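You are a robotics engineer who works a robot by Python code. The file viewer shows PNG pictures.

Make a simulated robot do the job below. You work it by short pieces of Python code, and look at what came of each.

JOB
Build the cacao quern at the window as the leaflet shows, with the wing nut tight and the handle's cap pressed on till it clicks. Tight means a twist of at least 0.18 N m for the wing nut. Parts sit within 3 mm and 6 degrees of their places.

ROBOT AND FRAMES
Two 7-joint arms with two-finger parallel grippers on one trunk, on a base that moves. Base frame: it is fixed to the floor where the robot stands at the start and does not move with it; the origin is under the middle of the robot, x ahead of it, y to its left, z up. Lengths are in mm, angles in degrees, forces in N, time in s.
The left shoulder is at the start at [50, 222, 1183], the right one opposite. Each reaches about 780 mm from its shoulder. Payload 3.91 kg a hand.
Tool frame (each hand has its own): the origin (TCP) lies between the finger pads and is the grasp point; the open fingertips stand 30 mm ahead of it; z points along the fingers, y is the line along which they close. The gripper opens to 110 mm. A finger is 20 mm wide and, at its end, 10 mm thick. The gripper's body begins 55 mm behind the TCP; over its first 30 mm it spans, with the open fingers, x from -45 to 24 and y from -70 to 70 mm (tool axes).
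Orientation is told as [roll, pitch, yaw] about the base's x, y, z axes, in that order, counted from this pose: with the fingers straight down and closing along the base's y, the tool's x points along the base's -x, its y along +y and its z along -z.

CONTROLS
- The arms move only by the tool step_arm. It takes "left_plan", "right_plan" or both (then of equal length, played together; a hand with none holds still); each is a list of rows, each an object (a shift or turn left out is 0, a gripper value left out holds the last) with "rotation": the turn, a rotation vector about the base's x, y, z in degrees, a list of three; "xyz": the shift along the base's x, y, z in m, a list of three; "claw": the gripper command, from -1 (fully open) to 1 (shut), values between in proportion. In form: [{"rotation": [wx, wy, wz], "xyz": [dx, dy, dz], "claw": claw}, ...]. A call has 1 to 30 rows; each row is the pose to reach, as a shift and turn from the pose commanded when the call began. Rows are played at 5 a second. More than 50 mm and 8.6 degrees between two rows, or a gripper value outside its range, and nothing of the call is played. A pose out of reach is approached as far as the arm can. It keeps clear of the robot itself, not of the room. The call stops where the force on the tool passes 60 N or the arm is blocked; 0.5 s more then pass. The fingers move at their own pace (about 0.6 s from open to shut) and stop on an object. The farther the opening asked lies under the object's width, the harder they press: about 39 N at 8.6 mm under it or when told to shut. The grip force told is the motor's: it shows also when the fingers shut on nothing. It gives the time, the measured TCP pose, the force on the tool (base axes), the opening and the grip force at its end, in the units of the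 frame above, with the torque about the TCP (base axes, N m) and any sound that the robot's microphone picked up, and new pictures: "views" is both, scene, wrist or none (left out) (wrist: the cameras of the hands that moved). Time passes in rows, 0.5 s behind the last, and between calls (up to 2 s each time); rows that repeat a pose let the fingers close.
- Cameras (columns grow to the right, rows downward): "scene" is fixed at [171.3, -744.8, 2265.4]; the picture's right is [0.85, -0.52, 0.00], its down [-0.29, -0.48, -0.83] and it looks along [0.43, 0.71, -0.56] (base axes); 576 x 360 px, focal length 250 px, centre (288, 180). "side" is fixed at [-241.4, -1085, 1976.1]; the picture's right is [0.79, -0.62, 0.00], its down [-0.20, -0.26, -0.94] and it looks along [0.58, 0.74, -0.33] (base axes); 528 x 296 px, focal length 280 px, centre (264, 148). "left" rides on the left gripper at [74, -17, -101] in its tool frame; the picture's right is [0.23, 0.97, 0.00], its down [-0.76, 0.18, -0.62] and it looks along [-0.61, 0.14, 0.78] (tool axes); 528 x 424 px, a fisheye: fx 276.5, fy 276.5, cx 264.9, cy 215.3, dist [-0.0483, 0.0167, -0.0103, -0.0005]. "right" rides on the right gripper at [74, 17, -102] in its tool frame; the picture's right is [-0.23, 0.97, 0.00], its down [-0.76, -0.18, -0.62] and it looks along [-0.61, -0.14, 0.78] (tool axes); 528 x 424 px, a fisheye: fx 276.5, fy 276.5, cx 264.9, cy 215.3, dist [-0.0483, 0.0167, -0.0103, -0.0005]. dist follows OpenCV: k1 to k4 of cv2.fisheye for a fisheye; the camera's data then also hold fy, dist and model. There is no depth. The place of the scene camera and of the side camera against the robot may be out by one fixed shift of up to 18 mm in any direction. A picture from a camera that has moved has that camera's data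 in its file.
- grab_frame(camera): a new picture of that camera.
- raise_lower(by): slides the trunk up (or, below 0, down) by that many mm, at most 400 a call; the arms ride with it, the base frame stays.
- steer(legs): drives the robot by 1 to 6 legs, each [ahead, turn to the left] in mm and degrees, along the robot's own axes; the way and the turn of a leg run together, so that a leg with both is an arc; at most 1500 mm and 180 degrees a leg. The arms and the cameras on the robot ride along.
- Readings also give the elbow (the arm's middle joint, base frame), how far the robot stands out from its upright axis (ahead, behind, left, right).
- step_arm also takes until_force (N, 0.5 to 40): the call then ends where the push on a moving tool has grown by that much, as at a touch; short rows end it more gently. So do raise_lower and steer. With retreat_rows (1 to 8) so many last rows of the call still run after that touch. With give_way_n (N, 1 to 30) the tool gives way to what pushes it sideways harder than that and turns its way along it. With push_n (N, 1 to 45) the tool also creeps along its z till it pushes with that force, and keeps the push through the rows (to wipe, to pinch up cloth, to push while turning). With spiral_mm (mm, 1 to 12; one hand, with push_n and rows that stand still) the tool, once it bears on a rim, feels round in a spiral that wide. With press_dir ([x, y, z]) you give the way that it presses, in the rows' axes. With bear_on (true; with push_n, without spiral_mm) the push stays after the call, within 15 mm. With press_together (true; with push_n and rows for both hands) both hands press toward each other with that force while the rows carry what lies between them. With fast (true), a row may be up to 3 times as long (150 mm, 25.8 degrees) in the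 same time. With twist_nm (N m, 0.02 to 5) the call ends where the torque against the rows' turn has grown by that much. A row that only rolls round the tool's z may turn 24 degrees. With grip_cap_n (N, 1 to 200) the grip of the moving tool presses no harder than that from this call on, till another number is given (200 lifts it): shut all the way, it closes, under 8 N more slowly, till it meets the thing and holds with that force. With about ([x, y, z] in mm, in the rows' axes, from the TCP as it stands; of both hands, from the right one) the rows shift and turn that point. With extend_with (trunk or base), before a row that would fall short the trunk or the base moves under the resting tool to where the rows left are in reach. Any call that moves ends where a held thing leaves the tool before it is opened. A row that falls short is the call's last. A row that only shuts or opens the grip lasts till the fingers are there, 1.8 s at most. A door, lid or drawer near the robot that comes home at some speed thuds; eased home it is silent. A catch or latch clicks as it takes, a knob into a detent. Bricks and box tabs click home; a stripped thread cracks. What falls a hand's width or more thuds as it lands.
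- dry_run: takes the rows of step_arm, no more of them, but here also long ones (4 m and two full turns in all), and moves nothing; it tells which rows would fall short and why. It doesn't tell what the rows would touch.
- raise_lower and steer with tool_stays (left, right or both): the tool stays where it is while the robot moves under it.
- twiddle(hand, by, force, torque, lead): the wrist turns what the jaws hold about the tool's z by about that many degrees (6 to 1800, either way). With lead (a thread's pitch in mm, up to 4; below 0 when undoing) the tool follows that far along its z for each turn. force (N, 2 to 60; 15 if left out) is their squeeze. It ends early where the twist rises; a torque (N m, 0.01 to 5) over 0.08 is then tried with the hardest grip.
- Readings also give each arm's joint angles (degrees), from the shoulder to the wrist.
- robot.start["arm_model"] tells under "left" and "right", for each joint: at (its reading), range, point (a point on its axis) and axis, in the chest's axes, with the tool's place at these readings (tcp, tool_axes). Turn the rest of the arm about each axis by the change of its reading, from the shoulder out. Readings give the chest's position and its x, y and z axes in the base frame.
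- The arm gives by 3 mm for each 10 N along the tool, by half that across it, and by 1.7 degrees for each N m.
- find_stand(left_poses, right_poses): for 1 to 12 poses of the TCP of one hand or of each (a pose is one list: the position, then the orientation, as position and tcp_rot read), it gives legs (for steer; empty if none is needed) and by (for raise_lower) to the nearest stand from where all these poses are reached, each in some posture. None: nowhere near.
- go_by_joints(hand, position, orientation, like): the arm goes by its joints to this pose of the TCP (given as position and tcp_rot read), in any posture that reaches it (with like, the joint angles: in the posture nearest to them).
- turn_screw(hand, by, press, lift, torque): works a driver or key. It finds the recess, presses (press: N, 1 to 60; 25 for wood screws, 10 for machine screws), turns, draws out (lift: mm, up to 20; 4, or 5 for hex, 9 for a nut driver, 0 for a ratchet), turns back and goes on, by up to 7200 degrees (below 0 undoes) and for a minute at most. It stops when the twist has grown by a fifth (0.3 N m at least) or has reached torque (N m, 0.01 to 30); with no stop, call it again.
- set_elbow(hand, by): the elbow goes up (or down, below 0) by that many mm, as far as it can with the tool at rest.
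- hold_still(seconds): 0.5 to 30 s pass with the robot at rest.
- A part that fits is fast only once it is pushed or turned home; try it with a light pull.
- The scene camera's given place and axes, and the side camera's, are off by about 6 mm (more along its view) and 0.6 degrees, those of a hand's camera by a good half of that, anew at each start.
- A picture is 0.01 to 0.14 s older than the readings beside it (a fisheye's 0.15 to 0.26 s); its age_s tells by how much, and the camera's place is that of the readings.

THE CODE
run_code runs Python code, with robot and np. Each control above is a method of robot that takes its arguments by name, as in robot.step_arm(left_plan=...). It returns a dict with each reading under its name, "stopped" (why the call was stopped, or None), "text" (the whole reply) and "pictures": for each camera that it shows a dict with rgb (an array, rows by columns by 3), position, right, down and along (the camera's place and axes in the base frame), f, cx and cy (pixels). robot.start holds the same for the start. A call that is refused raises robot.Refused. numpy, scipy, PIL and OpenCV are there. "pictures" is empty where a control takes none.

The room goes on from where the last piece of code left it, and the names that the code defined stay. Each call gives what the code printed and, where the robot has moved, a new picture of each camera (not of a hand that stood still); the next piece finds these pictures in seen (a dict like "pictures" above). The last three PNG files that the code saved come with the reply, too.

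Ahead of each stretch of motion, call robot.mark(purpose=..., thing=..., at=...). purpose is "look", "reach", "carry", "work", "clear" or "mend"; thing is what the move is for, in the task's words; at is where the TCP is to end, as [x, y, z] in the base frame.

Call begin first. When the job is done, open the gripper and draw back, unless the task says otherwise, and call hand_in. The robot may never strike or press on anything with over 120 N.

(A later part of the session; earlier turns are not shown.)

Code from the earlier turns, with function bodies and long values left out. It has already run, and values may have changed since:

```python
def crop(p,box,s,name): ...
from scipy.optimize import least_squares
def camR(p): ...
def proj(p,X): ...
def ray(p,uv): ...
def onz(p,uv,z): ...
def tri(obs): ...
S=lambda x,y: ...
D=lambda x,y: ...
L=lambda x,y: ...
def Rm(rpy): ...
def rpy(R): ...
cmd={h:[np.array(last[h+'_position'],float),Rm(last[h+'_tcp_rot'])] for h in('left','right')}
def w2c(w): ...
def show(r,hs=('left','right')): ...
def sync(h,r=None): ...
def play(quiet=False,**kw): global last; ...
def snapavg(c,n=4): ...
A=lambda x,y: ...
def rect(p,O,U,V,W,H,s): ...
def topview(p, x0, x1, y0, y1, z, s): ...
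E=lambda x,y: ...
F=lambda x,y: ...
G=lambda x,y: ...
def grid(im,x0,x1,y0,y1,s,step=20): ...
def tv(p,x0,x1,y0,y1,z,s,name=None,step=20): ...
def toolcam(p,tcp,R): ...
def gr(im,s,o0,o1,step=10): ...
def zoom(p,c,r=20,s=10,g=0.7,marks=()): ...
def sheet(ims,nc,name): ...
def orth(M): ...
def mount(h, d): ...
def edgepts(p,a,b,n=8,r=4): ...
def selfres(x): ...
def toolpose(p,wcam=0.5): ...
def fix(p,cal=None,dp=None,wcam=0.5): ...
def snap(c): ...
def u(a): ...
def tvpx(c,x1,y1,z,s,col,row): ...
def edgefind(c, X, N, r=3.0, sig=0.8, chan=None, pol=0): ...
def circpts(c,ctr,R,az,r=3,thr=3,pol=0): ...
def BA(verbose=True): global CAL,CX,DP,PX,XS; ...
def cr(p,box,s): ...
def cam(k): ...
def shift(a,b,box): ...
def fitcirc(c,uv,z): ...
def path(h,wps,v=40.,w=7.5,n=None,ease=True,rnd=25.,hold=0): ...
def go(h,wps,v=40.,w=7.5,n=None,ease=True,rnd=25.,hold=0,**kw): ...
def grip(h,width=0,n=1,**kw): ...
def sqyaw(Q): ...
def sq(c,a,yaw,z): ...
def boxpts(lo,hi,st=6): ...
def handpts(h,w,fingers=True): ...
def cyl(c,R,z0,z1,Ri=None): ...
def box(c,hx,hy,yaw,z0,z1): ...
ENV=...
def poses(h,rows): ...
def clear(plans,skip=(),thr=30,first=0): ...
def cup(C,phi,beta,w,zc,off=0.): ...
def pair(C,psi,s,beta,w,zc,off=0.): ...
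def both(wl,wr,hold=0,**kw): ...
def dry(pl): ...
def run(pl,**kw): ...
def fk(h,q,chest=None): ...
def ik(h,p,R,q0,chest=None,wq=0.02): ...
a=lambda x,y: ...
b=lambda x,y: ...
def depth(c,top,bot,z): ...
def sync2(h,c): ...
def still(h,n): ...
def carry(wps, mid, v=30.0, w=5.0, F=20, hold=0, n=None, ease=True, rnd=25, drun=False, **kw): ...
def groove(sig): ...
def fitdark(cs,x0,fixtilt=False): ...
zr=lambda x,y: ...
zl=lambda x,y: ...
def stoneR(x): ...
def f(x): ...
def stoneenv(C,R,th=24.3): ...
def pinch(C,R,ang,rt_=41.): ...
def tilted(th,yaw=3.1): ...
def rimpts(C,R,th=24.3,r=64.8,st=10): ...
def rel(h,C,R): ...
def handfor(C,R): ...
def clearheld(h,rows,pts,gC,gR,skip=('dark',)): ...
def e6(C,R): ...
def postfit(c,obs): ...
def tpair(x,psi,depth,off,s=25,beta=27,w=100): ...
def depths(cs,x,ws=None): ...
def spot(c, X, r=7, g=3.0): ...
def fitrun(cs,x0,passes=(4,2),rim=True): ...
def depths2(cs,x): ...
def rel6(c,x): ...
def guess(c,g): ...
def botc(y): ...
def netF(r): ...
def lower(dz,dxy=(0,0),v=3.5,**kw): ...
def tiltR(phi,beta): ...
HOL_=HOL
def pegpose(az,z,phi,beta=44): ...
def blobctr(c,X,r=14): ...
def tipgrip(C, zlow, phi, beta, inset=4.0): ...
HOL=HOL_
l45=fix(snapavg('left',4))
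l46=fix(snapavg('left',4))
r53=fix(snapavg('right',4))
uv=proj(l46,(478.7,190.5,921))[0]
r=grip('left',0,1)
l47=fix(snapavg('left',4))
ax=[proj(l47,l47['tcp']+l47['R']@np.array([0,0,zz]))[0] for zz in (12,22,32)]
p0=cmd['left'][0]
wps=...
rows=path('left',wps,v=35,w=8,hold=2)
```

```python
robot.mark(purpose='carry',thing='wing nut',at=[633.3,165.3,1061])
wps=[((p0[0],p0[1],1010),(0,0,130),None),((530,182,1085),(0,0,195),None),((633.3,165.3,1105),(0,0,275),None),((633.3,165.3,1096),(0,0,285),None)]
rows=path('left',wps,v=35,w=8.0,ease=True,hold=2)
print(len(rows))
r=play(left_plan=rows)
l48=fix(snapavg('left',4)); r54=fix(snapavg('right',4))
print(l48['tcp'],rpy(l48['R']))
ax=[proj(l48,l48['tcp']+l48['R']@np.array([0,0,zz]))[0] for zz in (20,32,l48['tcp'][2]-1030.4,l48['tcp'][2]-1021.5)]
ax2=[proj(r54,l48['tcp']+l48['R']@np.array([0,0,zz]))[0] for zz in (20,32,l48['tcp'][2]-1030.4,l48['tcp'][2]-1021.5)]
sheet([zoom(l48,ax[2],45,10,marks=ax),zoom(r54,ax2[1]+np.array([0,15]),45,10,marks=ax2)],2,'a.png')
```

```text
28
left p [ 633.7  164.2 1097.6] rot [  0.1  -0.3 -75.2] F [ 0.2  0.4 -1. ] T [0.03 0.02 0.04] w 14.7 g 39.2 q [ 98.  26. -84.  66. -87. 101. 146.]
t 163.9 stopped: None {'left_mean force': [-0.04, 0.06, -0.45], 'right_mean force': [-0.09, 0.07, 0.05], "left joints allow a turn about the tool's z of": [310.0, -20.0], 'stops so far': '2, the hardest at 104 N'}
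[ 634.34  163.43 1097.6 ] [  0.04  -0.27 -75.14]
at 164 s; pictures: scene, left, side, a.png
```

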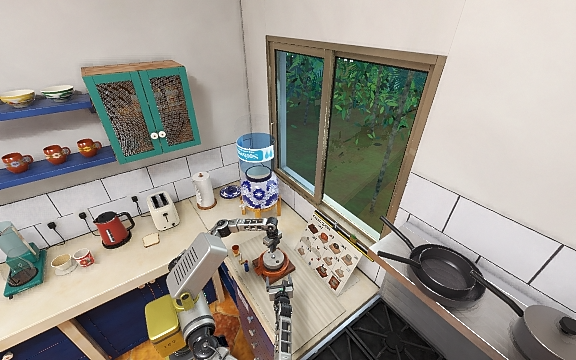

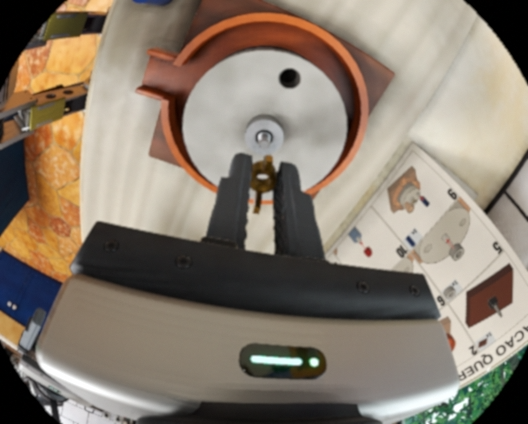

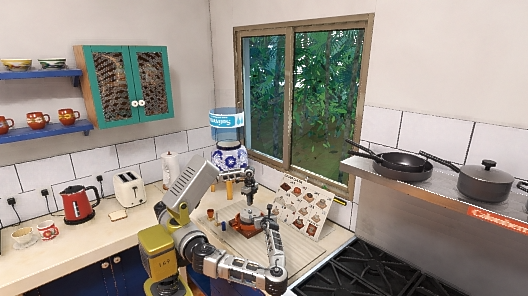

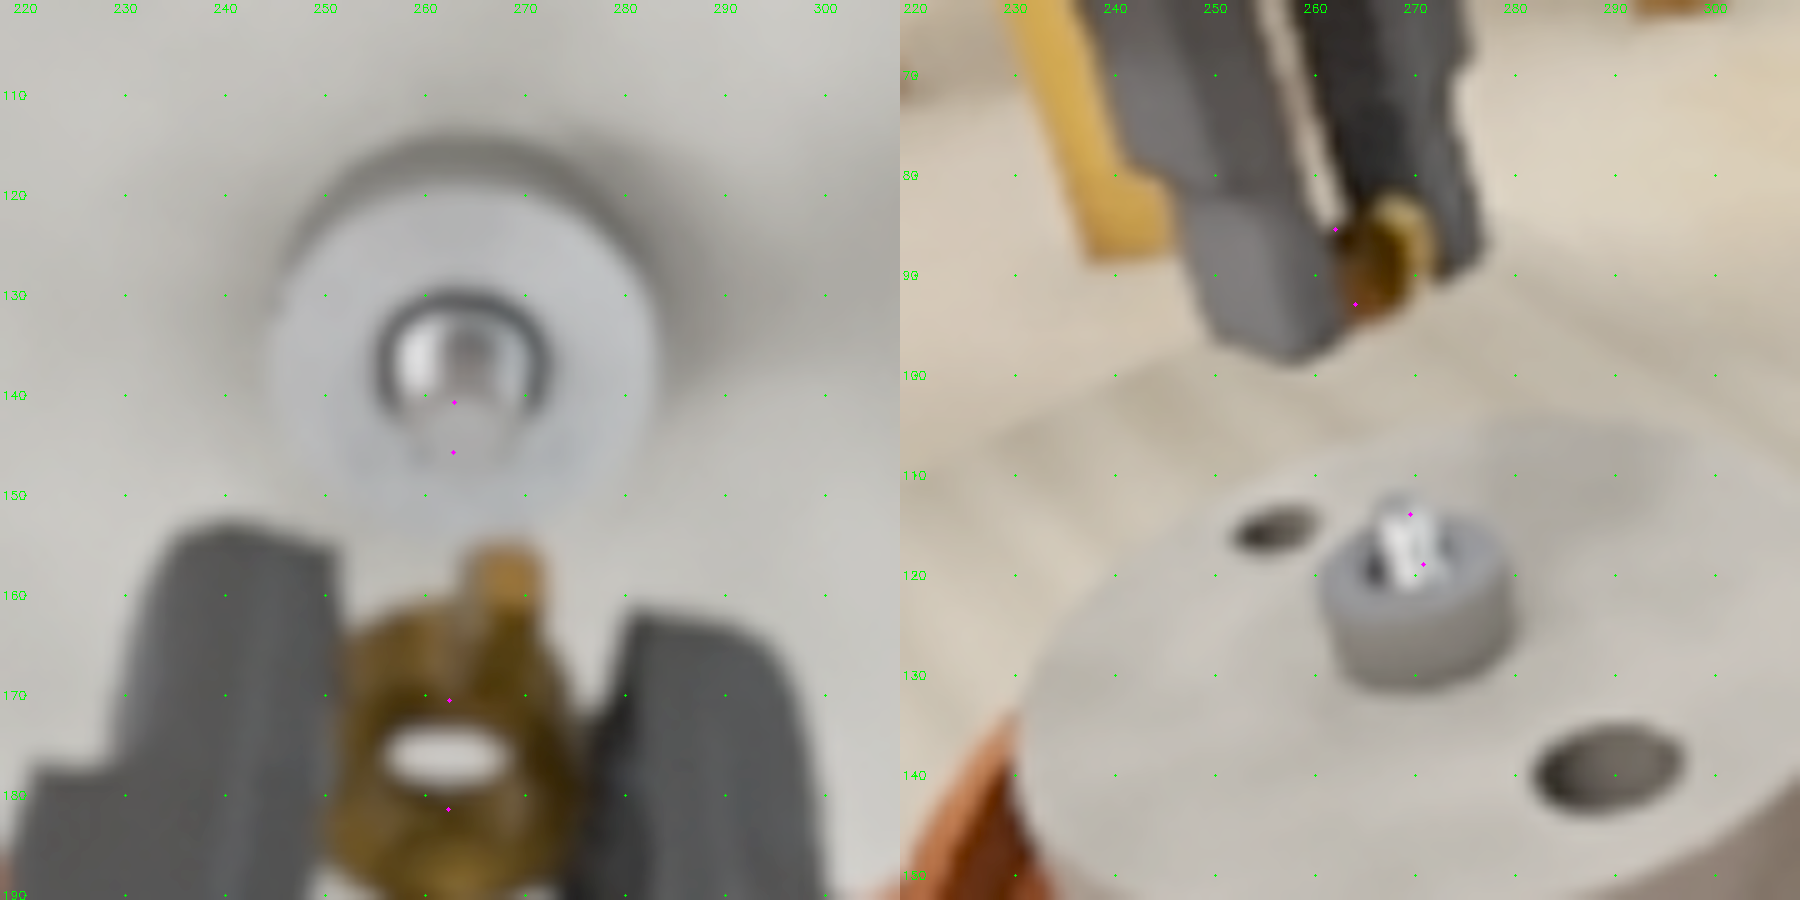

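```python
print('spacer hole',onz(l48,[(263.8,137.2)],1021.5).round(1),'tip',onz(l48,[(263.8,143)],1030.4).round(1))
print(tri([(l48,(263.8,137.2)),(r54,(269.8,118.6))]))
def intool(c,uv,zt):
    o,d=c['position'],ray(c,[uv])[0]
    o=c['R'].T@(o-c['tcp']); d=c['R'].T@d
    return o+d*(zt-o[2])/d[2]
print('nut hole in tool',intool(l48,(262.1,176.2),26.4).round(2))
h0=HOL; HOL=HOL_[1:]
try:
    print(fitrun([l48],np.array([633.3,165.3,1005.7,0,0,185.])))
except Exception as e: print('err',e)
HOL=h0
```

```text
spacer hole [[ 633.7  165.8 1021.5]] tip [[ 634.   165.3 1030.4]]
(array([ 633.87,  165.67, 1021.12]), [array([0.1, 0.1]), array([-0.1,  0. ])])
nut hole in tool [-0.5  -0.06 26.4 ]
(array([ 634.84,  163.99, 1005.77,    0.83,    0.17,  185.5 ]), 0.06)
at 164 s; pictures: none, as the robot has not moved
```

```python
sync2('left',l48)
T=np.array([633.8,166.0])
r=go('left',[((*T,1085),(0,0,285),None),((*T,1068),None,None)],v=10,ease=False)
r=go('left',[((*T,1054),None,None)],v=1.5,ease=False,hold=1,until_force=3)
l49=fix(snapavg('left',4)); r55=fix(snapavg('right',4))
print(l49['tcp'],rpy(l49['R']))
ax=[proj(l49,l49['tcp']+l49['R']@np.array([0,0,zz]))[0] for zz in (20,32,l49['tcp'][2]-1021.5)]
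ax2=[proj(r55,l49['tcp']+l49['R']@np.array([0,0,zz]))[0] for zz in (20,32,l49['tcp'][2]-1021.5)]
sheet([zoom(l49,ax[1],45,10,marks=ax),zoom(r55,ax2[1],30,15,marks=ax2)],2,'a.png')
```

```text
left p [ 634.7  166.3 1066.1] rot [  0.1  -0.2 -75.2] F [ 0.3 -0.2  0.1] T [-0.04 -0.02  0.03] w 14.7 g 39.0 q [ 95.  27. -85.  68. -88.  98. 146.]
t 164.9 stopped: None {"left joints allow a turn about the tool's z of": [310.0, -20.0], 'stops so far': '2, the hardest at 104 N'}
left p [ 635.1  164.6 1063.7] rot [  0.   -0.1 -75.2] F [-0.8  0.8  1. ] T [ 0.04  0.05 -0.02] w 14.7 g 38.8 q [ 95.  27. -86.  68. -88.  98. 146.]
t 166.5 stopped: stopped in row 5 (left hand): the force on the tool changed by as much as was asked; the commanded pose now lies on the row's line, as far along as the tool got {"left joints allow a turn about the tool's z of": [310.0, -20.0], 'stops so far': '2, the hardest at 104 N', 'stopped in row 5 (left hand)': "the force on the tool changed by as much as was asked; the commanded pose now lies on the row's line, as far along as the tool got"}
[ 634.79  164.93 1063.48] [ -0.04  -0.12 -75.17]
at 166 s; pictures: scene, left, side, a.png
```

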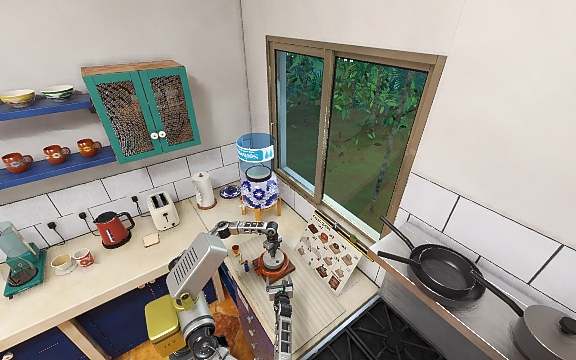

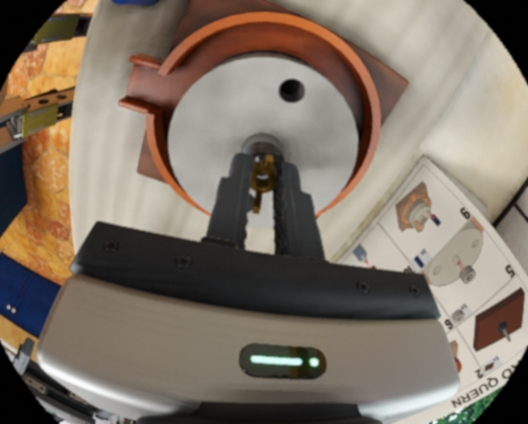

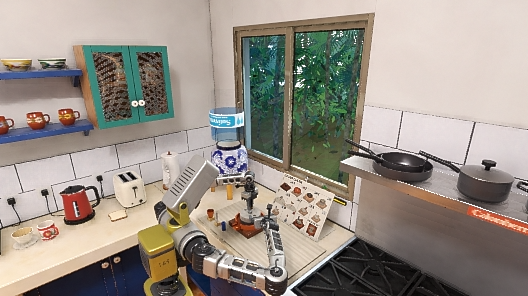

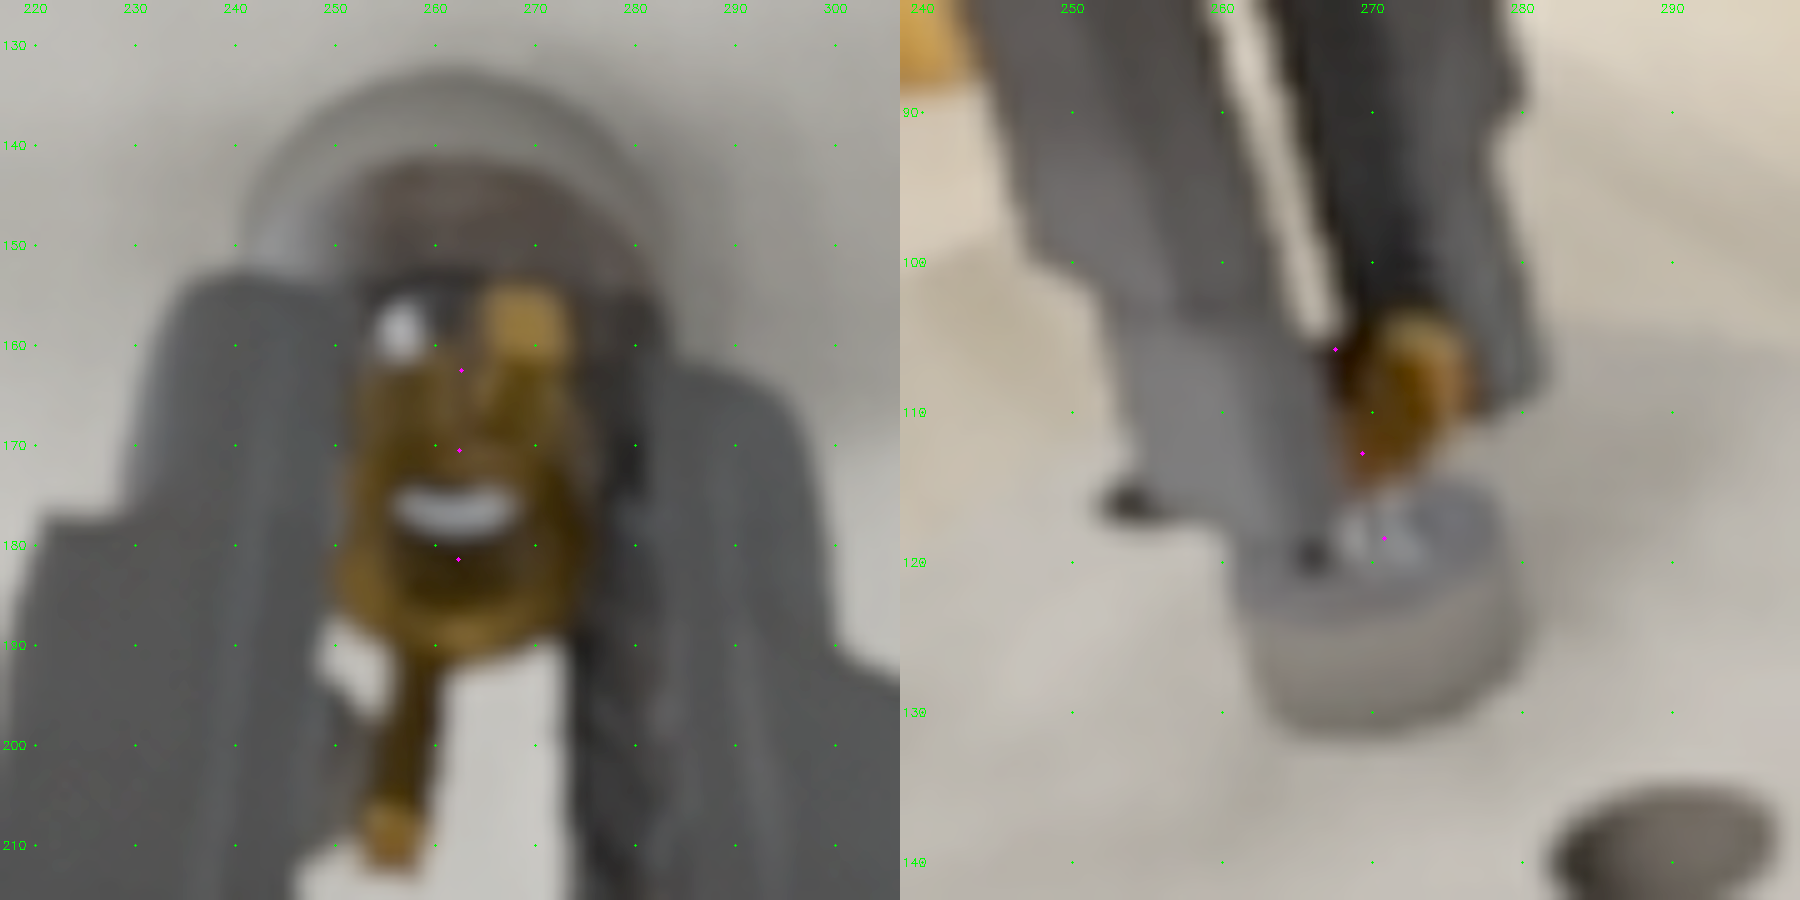

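```python
def feats(c,azs):
    out={}
    for nm,ctr,R,az,pol in [('sp_top',(633.8,165.6,1021.5),14,azs,0),('sp_bot',(633.8,165.6,1005.7),14,azs,0),('pinhole',(629.9,211,1005.7),7.7,range(0,360,15),1)]:
        try:
            uv=circpts(c,ctr,R,az,r=2.5,thr=2,pol=pol); Q=onz(c,uv,ctr[2])[:,:2]
            s=least_squares(lambda x:np.hypot(*(Q-x).T)-R,np.array(ctr[:2]),loss='soft_l1',f_scale=0.2); out[nm]=(s.x.round(2),len(uv),round(np.std(s.fun),2))
        except Exception as e: out[nm]=str(e)
    return out
print(feats(l48,range(45,166,8))); print(feats(l49,range(45,166,8)))
HOL=HOL_[1:]; print(fitrun([l49],np.array([633.3,165.3,1005.7,0,0,185.]))); HOL=h0
print(intool(l49,(261.8,160.3),l49['tcp'][2]-1021.5))
```

```text
{'sp_top': (array([633.71, 165.76]), 16, np.float64(0.09)), 'sp_bot': (array([634.15, 165.02]), 13, np.float64(0.08)), 'pinhole': (array([630.54, 210.62]), 24, np.float64(0.09))}
{'sp_top': (array([633.84, 164.67]), 14, np.float64(0.19)), 'sp_bot': (array([634.2 , 164.36]), 16, np.float64(0.2)), 'pinhole': (array([630.5 , 209.95]), 24, np.float64(0.12))}
(array([ 634.88,  163.47, 1006.05,    1.28,    0.49,  185.74]), 0.07)
[ 1.43 -0.83 41.98]
at 166 s; pictures: none, as the robot has not moved
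```

```python
robot.mark(purpose='work',thing='wing nut',at=[633.8,165.5,1054])
row={'xyz':[-0.00105,0.0007,0],'rotation':[0,0,0],'claw':1}
r=play(left_plan=[row]*5,push_n=4)
print(r['text'][:600])
l50=fix(snapavg('left',4))
print(l50['tcp'],rpy(l50['R']), feats(l50,range(45,166,8)))
ax=[proj(l50,l50['tcp']+l50['R']@np.array([0,0,zz]))[0] for zz in (20,32,l50['tcp'][2]-1021.5)]
sheet([zoom(l49,ax[1],45,10,marks=ax),zoom(l50,ax[1],45,10,marks=ax)],2,'a.png')
```

```text
left p [ 633.   166.1 1060.6] rot [ -0.1   0.1 -74.9] F [-1.5 -1.8 -0.5] T [-0.06  0.06 -0.01] w 14.7 g 38.6 q [ 95.  27. -86.  68. -88.  98. 147.]
t 167.8 stopped: None {'left_mean force': [-1.19, -0.42, 1.46], 'right_mean force': [0.1, 0.04, 0.14], "left joints allow a turn about the tool's z of": [310.0, -20.0], 'stops so far': '2, the hardest at 104 N'}
clock: 167.8
left_position: [633.0, 166.1, 1060.6]
left_tcp_rot: [-0.1, 0.1, -74.9]
left_ft_force: [-1.5, -1.8, -0.5]
left_mean force: [-1.19, -0.42, 1.46]
left_wrist_torque: [-0.06, 0.06, -0.01]
left_width: 14.7
left_grasp_force: 38.6
left_joint angles: [94.9, 26.9, -85.7, 68.2, -88.3, 97.9, 146.6]
left_elbow: [405.1, 338.8, 1207.9]
right_position: [537.6, -72.6, 1139.6]
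right_tcp_rot: [-0.1, 75.0, -113.0]
right_ft_force: [0.8, 0.7, -0.5]
right_mean force: [0.1, 0.04, 0.14]
right_wrist_torque: [0.0, -0.02, 0.02]
right_width: 98.9
right_grasp_force: 0.1
right_joint angles: [83.4, 61.4, -81.9, 
[ 633.06  165.62 1060.44] [ -0.13   0.15 -74.93] {'sp_top': (array([632.17, 165.2 ]), 15, np.float64(0.09)), 'sp_bot': (array([632.63, 164.84]), 16, np.float64(0.19)), 'pinhole': (array([628.9 , 210.44]), 24, np.float64(0.08))}
at 168 s; pictures: scene, side, a.png
```

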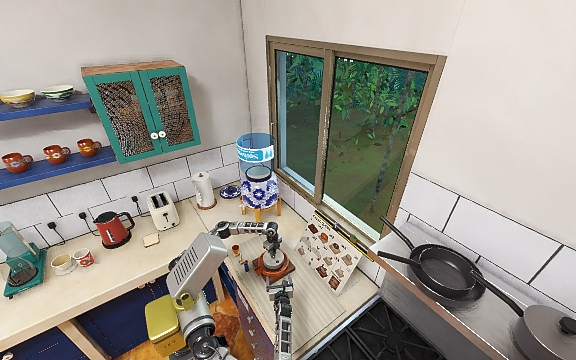

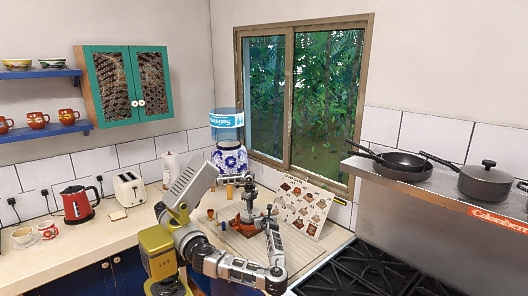

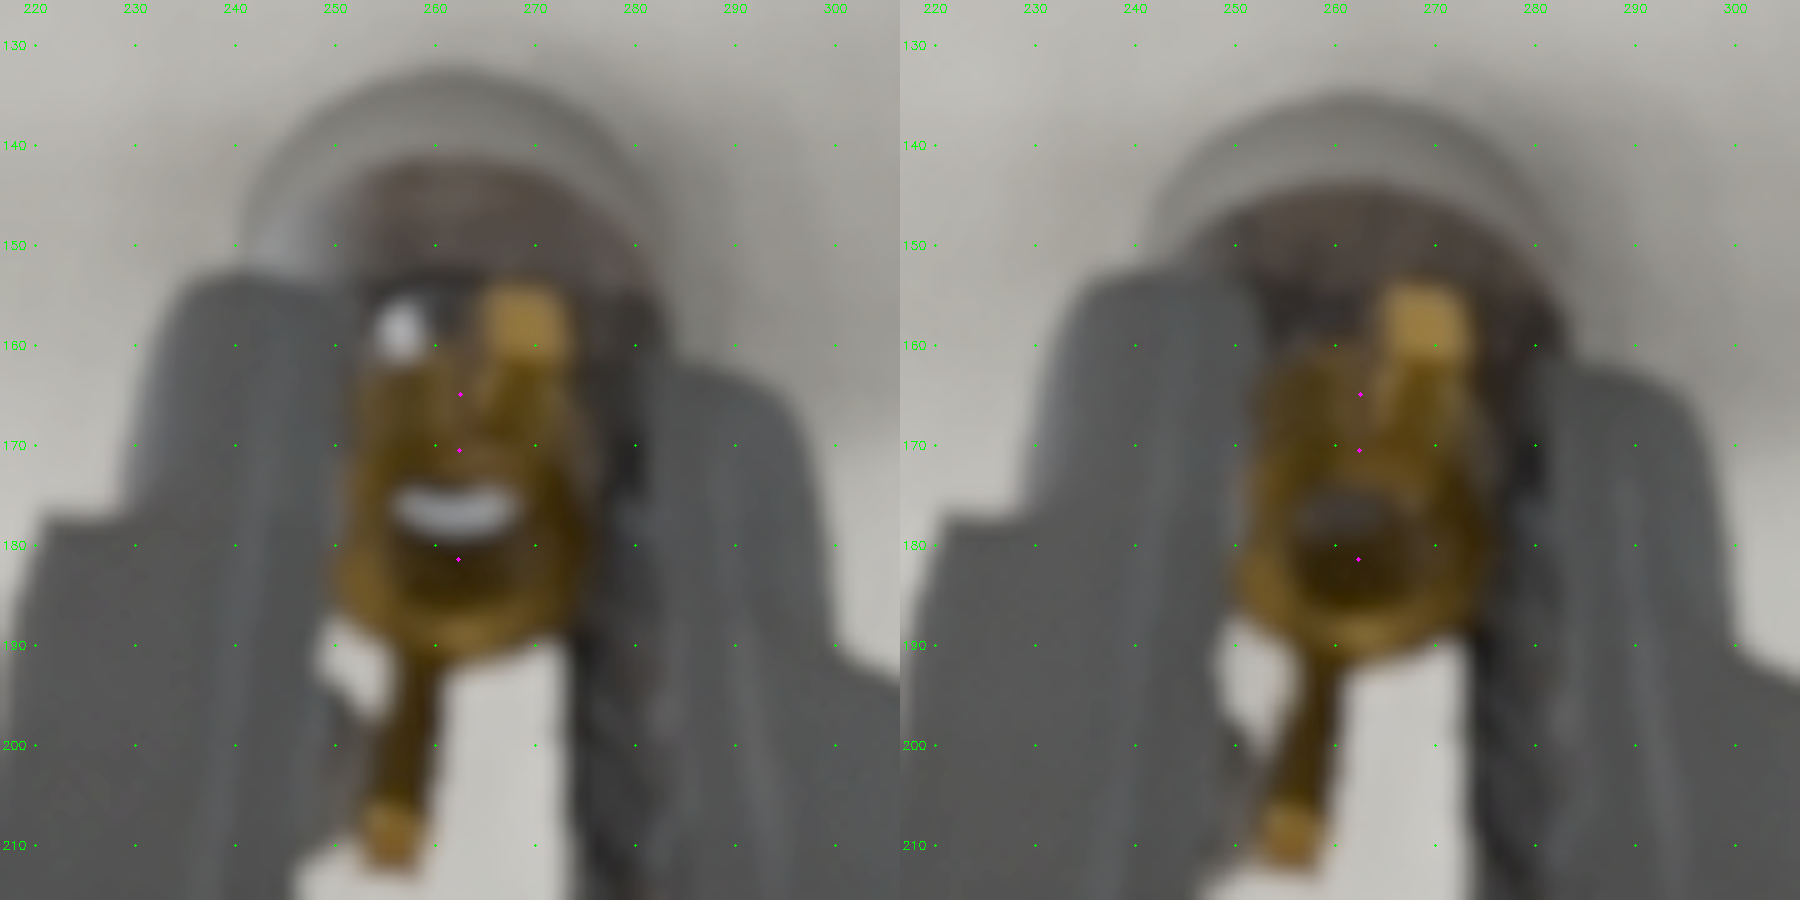

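```python
def rollrows(total,step=23,shift=(0,0,0),claw_=1,first=(8,16)):
    a=[]; s=0
    for f in first:
        s+=f; a.append(s)
    n=int(np.ceil((abs(total)-s)/step)); a+=list(s+(abs(total)-s)*np.arange(1,n+1)/n)
    return [{'rotation':[0,0,float(np.sign(total)*x)],'xyz':(np.array(shift)*x/abs(total)/1000).tolist(),'claw':claw_} for x in a]
rows=rollrows(-300,shift=(-0.5,-0.2,0))
dry({'left':rows})
try:
    r=play(left_plan=rows,push_n=4,twist_nm=0.14)
except robot.Refused as e: print('refused',e)
l51=fix(snapavg('left',4)); r56=fix(snapavg('right',4))
print(l51['tcp'],rpy(l51['R']))
ax=[proj(l51,l51['tcp']+l51['R']@np.array([0,0,zz]))[0] for zz in (20,32,l51['tcp'][2]-1021.5)]
sheet([zoom(l51,ax[1],45,10,marks=ax),zoom(r56,(270,113),30,15)],2,'a.png')
```

```text
every row is in reach
left p [ 633.7  164.5 1055.3] rot [  0.   0. -15.] F [-1.2 -1.3  3.1] T [0.06 0.02 0.04] w 14.7 g 39.0 q [  93.   27.  -84.   69.  -90.   98. -153.]
t 171.4 stopped: None {"left joints allow a turn about the tool's z of": [10.0, -320.0], 'stops so far': '2, the hardest at 104 N'}
[ 633.83  164.6  1054.99] [ -0.     0.01 -14.97]
at 171 s; pictures: scene, left, side, a.png
```

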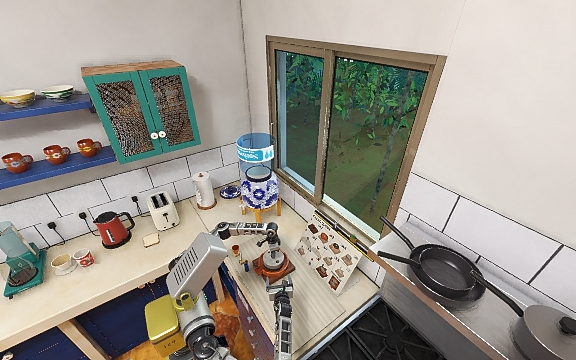

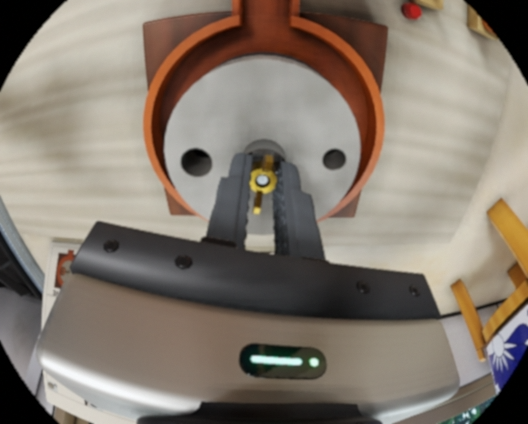

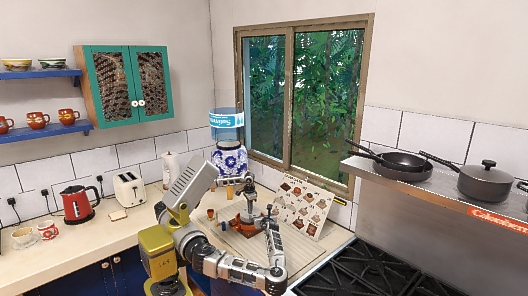

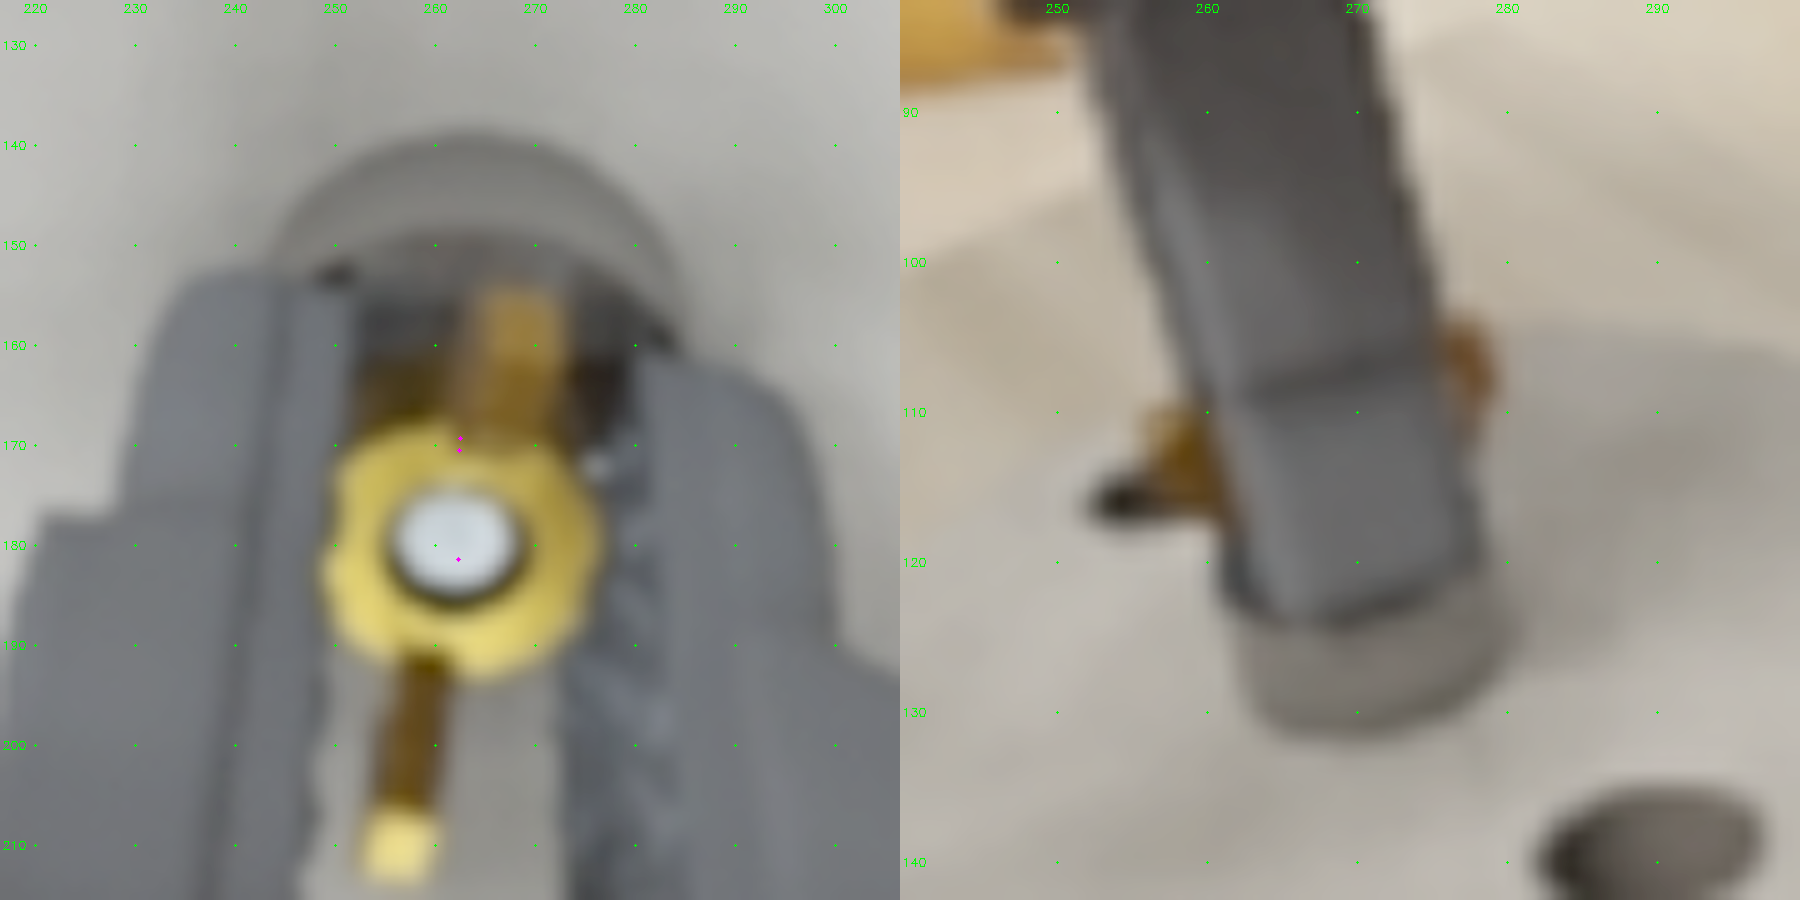

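```python
def regrip(dz=0.3,shift=(0,0)):
    op=w2c(44)
    rows=[{'xyz':[0,0,0],'rotation':[0,0,0],'claw':op}]+[{'xyz':[shift[0]*k/8000,shift[1]*k/8000,dz*k/8000],'rotation':[0,0,22.5*k],'claw':op} for k in range(1,9)]
    return play(left_plan=rows)
r=regrip()
l52=fix(snapavg('left',3))
ax=[proj(l52,l52['tcp']+l52['R']@np.array([0,0,zz]))[0] for zz in (20,32,l52['tcp'][2]-1021.5)]
print(l52['tcp'],rpy(l52['R']))
sheet([zoom(l52,ax[1],45,10,marks=ax),zoom(snapavg('right',3),(270,113),30,15)],2,'a.png')
```

```text
left p [ 633.7  165.1 1053.4] rot [  0.2   0.1 165.2] F [-0.2 -0.8 -0.5] T [ 0.    0.01 -0.02] w 43.7 g 0.1 q [ 92.  27. -82.  69. -91.  99.  27.]
t 174.3 stopped: None {"left joints allow a turn about the tool's z of": [190.0, -140.0], 'stops so far': '2, the hardest at 104 N'}
[ 633.97  165.1  1053.22] [  0.19   0.05 165.24]
at 174 s; pictures: scene, left, side, a.png
```

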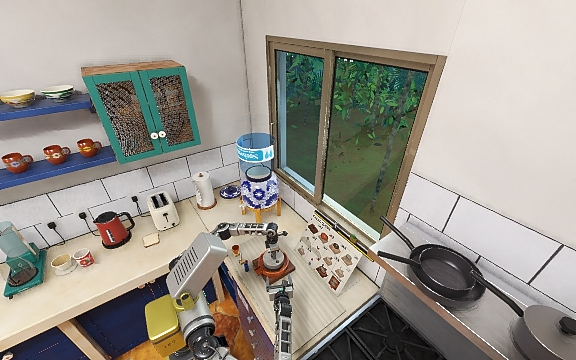

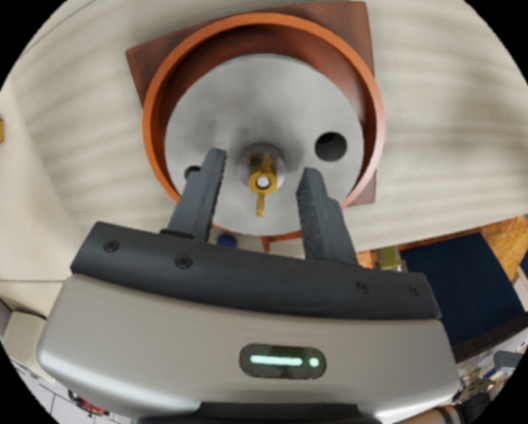

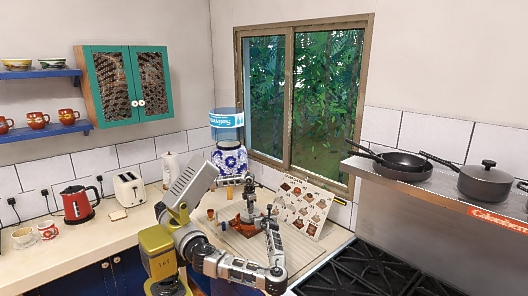

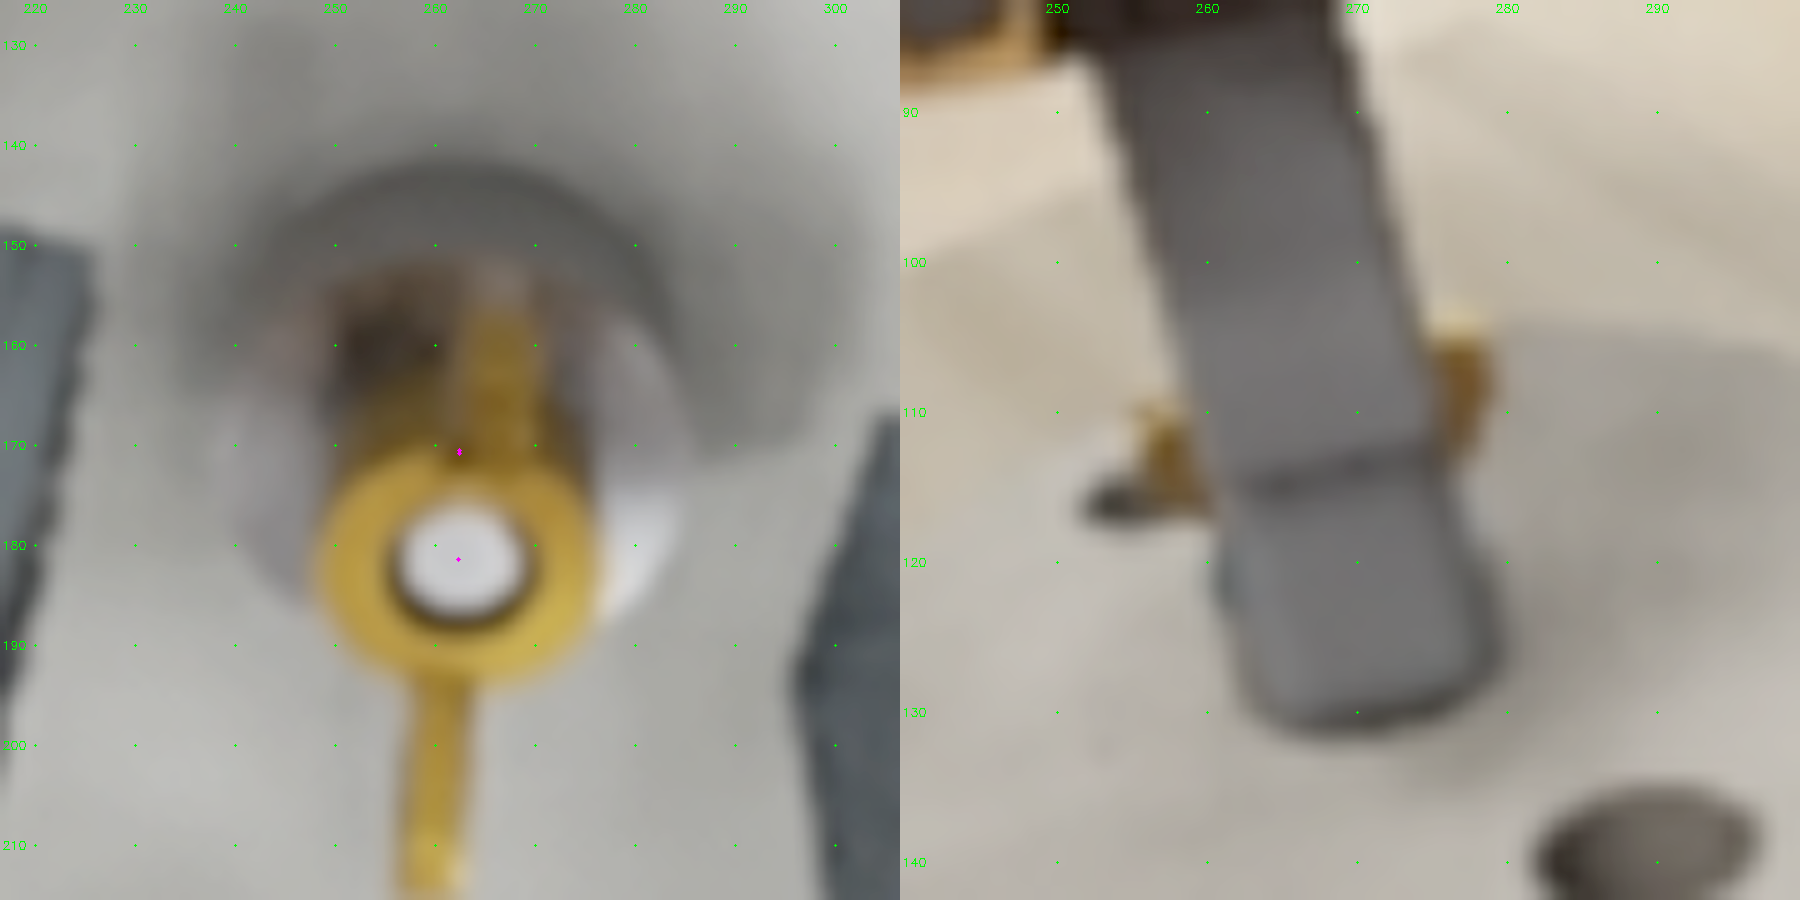

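```python
r=play(left_plan=[{'xyz':[0,0,0.0018],'rotation':[0,0,0],'claw':1}]*4)
rows=rollrows(-180,step=10,first=(6,))
r=play(left_plan=rows,push_n=2.5,twist_nm=0.12)
l53=fix(snapavg('left',4))
ax=[proj(l53,l53['tcp']+l53['R']@np.array([0,0,zz]))[0] for zz in (20,32,l53['tcp'][2]-1021.5)]
print(l53['tcp'],rpy(l53['R']))
sheet([zoom(l53,ax[1],45,10,marks=ax),zoom(snapavg('right',3),(270,113),30,15)],2,'a.png')
```

```text
left p [ 633.7  164.9 1053.6] rot [  0.3   0.  165.1] F [-2.8 -1.5  0. ] T [ 0.02 -0.01 -0.02] w 14.6 g 38.7 q [ 92.  27. -82.  69. -91.  99.  27.]
t 175.2 stopped: None {'left_mean force': [-1.29, -1.53, 0.01], 'right_mean force': [-0.32, -0.04, 0.35], "left joints allow a turn about the tool's z of": [190.0, -140.0], 'stops so far': '2, the hardest at 104 N'}
left p [ 633.7  164.6 1052.1] rot [  0.3   0.2 -15. ] F [-4.4 -1.4  1. ] T [ 0.02 -0.01  0.06] w 14.6 g 39.5 q [  92.   27.  -83.   69.  -91.   99. -153.]
t 179.5 stopped: None {"left joints allow a turn about the tool's z of": [10.0, -320.0], 'stops so far': '2, the hardest at 104 N'}
[ 633.57  165.22 1053.08] [  0.29   0.15 -14.95]
at 180 s; pictures: scene, left, side, a.png
```

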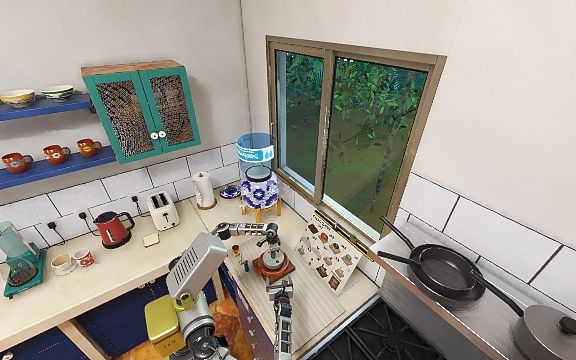

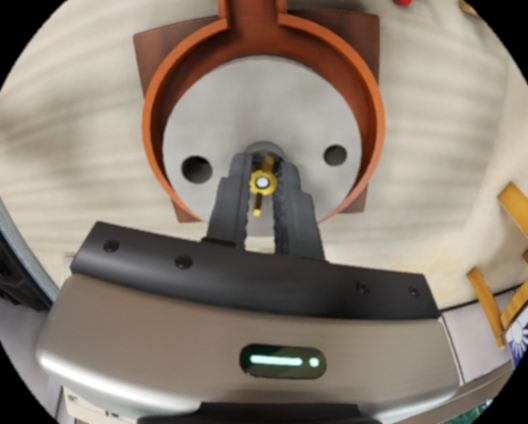

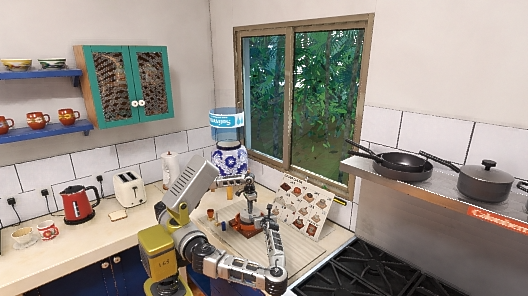

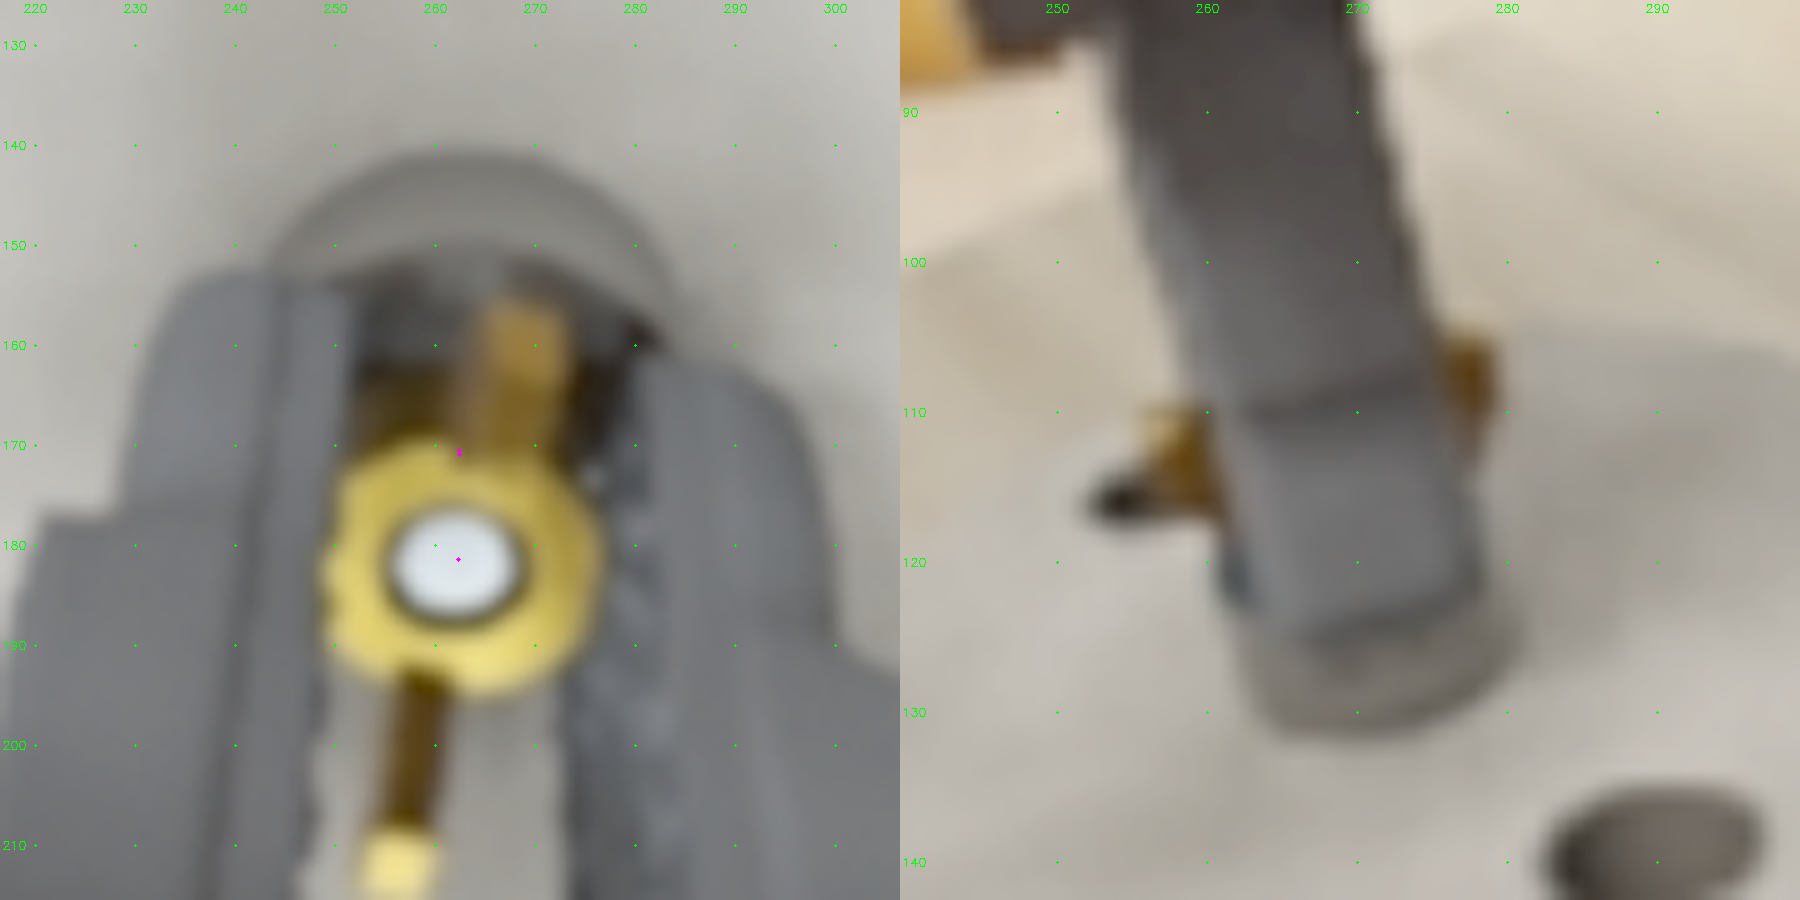

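```python
r=regrip(dz=2.0,shift=(-0.5,-0.2))
r=grip('left',0,1)
rows=rollrows(-180,step=9,first=(6,))
r=play(left_plan=rows,push_n=2,twist_nm=0.12)
l54=fix(snapavg('left',4))
ax=[proj(l54,l54['tcp']+l54['R']@np.array([0,0,zz]))[0] for zz in (20,32,l54['tcp'][2]-1021.5)]
print(l54['tcp'],rpy(l54['R']))
sheet([zoom(l54,ax[1],45,10,marks=ax),zoom(snapavg('right',3),(270,113),30,15)],2,'a.png')
```

```text
left p [ 634.1  166.7 1053.3] rot [  0.1   0.1 165.3] F [0.6 0.3 0. ] T [-0.01  0.    0.01] w 43.6 g 0.1 q [ 91.  27. -80.  69. -93. 100.  27.]
t 182.4 stopped: None {"left joints allow a turn about the tool's z of": [190.0, -140.0], 'stops so far': '2, the hardest at 104 N'}
left p [ 633.6  166.2 1053.6] rot [  0.2   0.1 165.3] F [-0.9 -1.8 -0.1] T [0.   0.03 0.  ] w 14.6 g 39.2 q [ 91.  27. -80.  69. -92. 100.  27.]
t 183.1 stopped: None {'left_mean force': [-0.23, -1.21, 0.03], 'right_mean force': [-0.17, -0.34, -0.66], "left joints allow a turn about the tool's z of": [190.0, -140.0], 'stops so far': '2, the hardest at 104 N'}
left p [ 633.2  165.3 1052.4] rot [  0.2   0.  -15.1] F [ 0.5 -2.4  3.5] T [-0.07 -0.13  0.04] w 14.6 g 38.6 q [  92.   27.  -82.   69.  -92.   99. -153.]
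t 187.8 stopped: None {"left joints allow a turn about the tool's z of": [10.0, -320.0], 'stops so far': '2, the hardest at 104 N'}
[ 633.81  164.74 1053.03] [  0.18   0.04 -15.07]
at 188 s; pictures: scene, side, a.png
```

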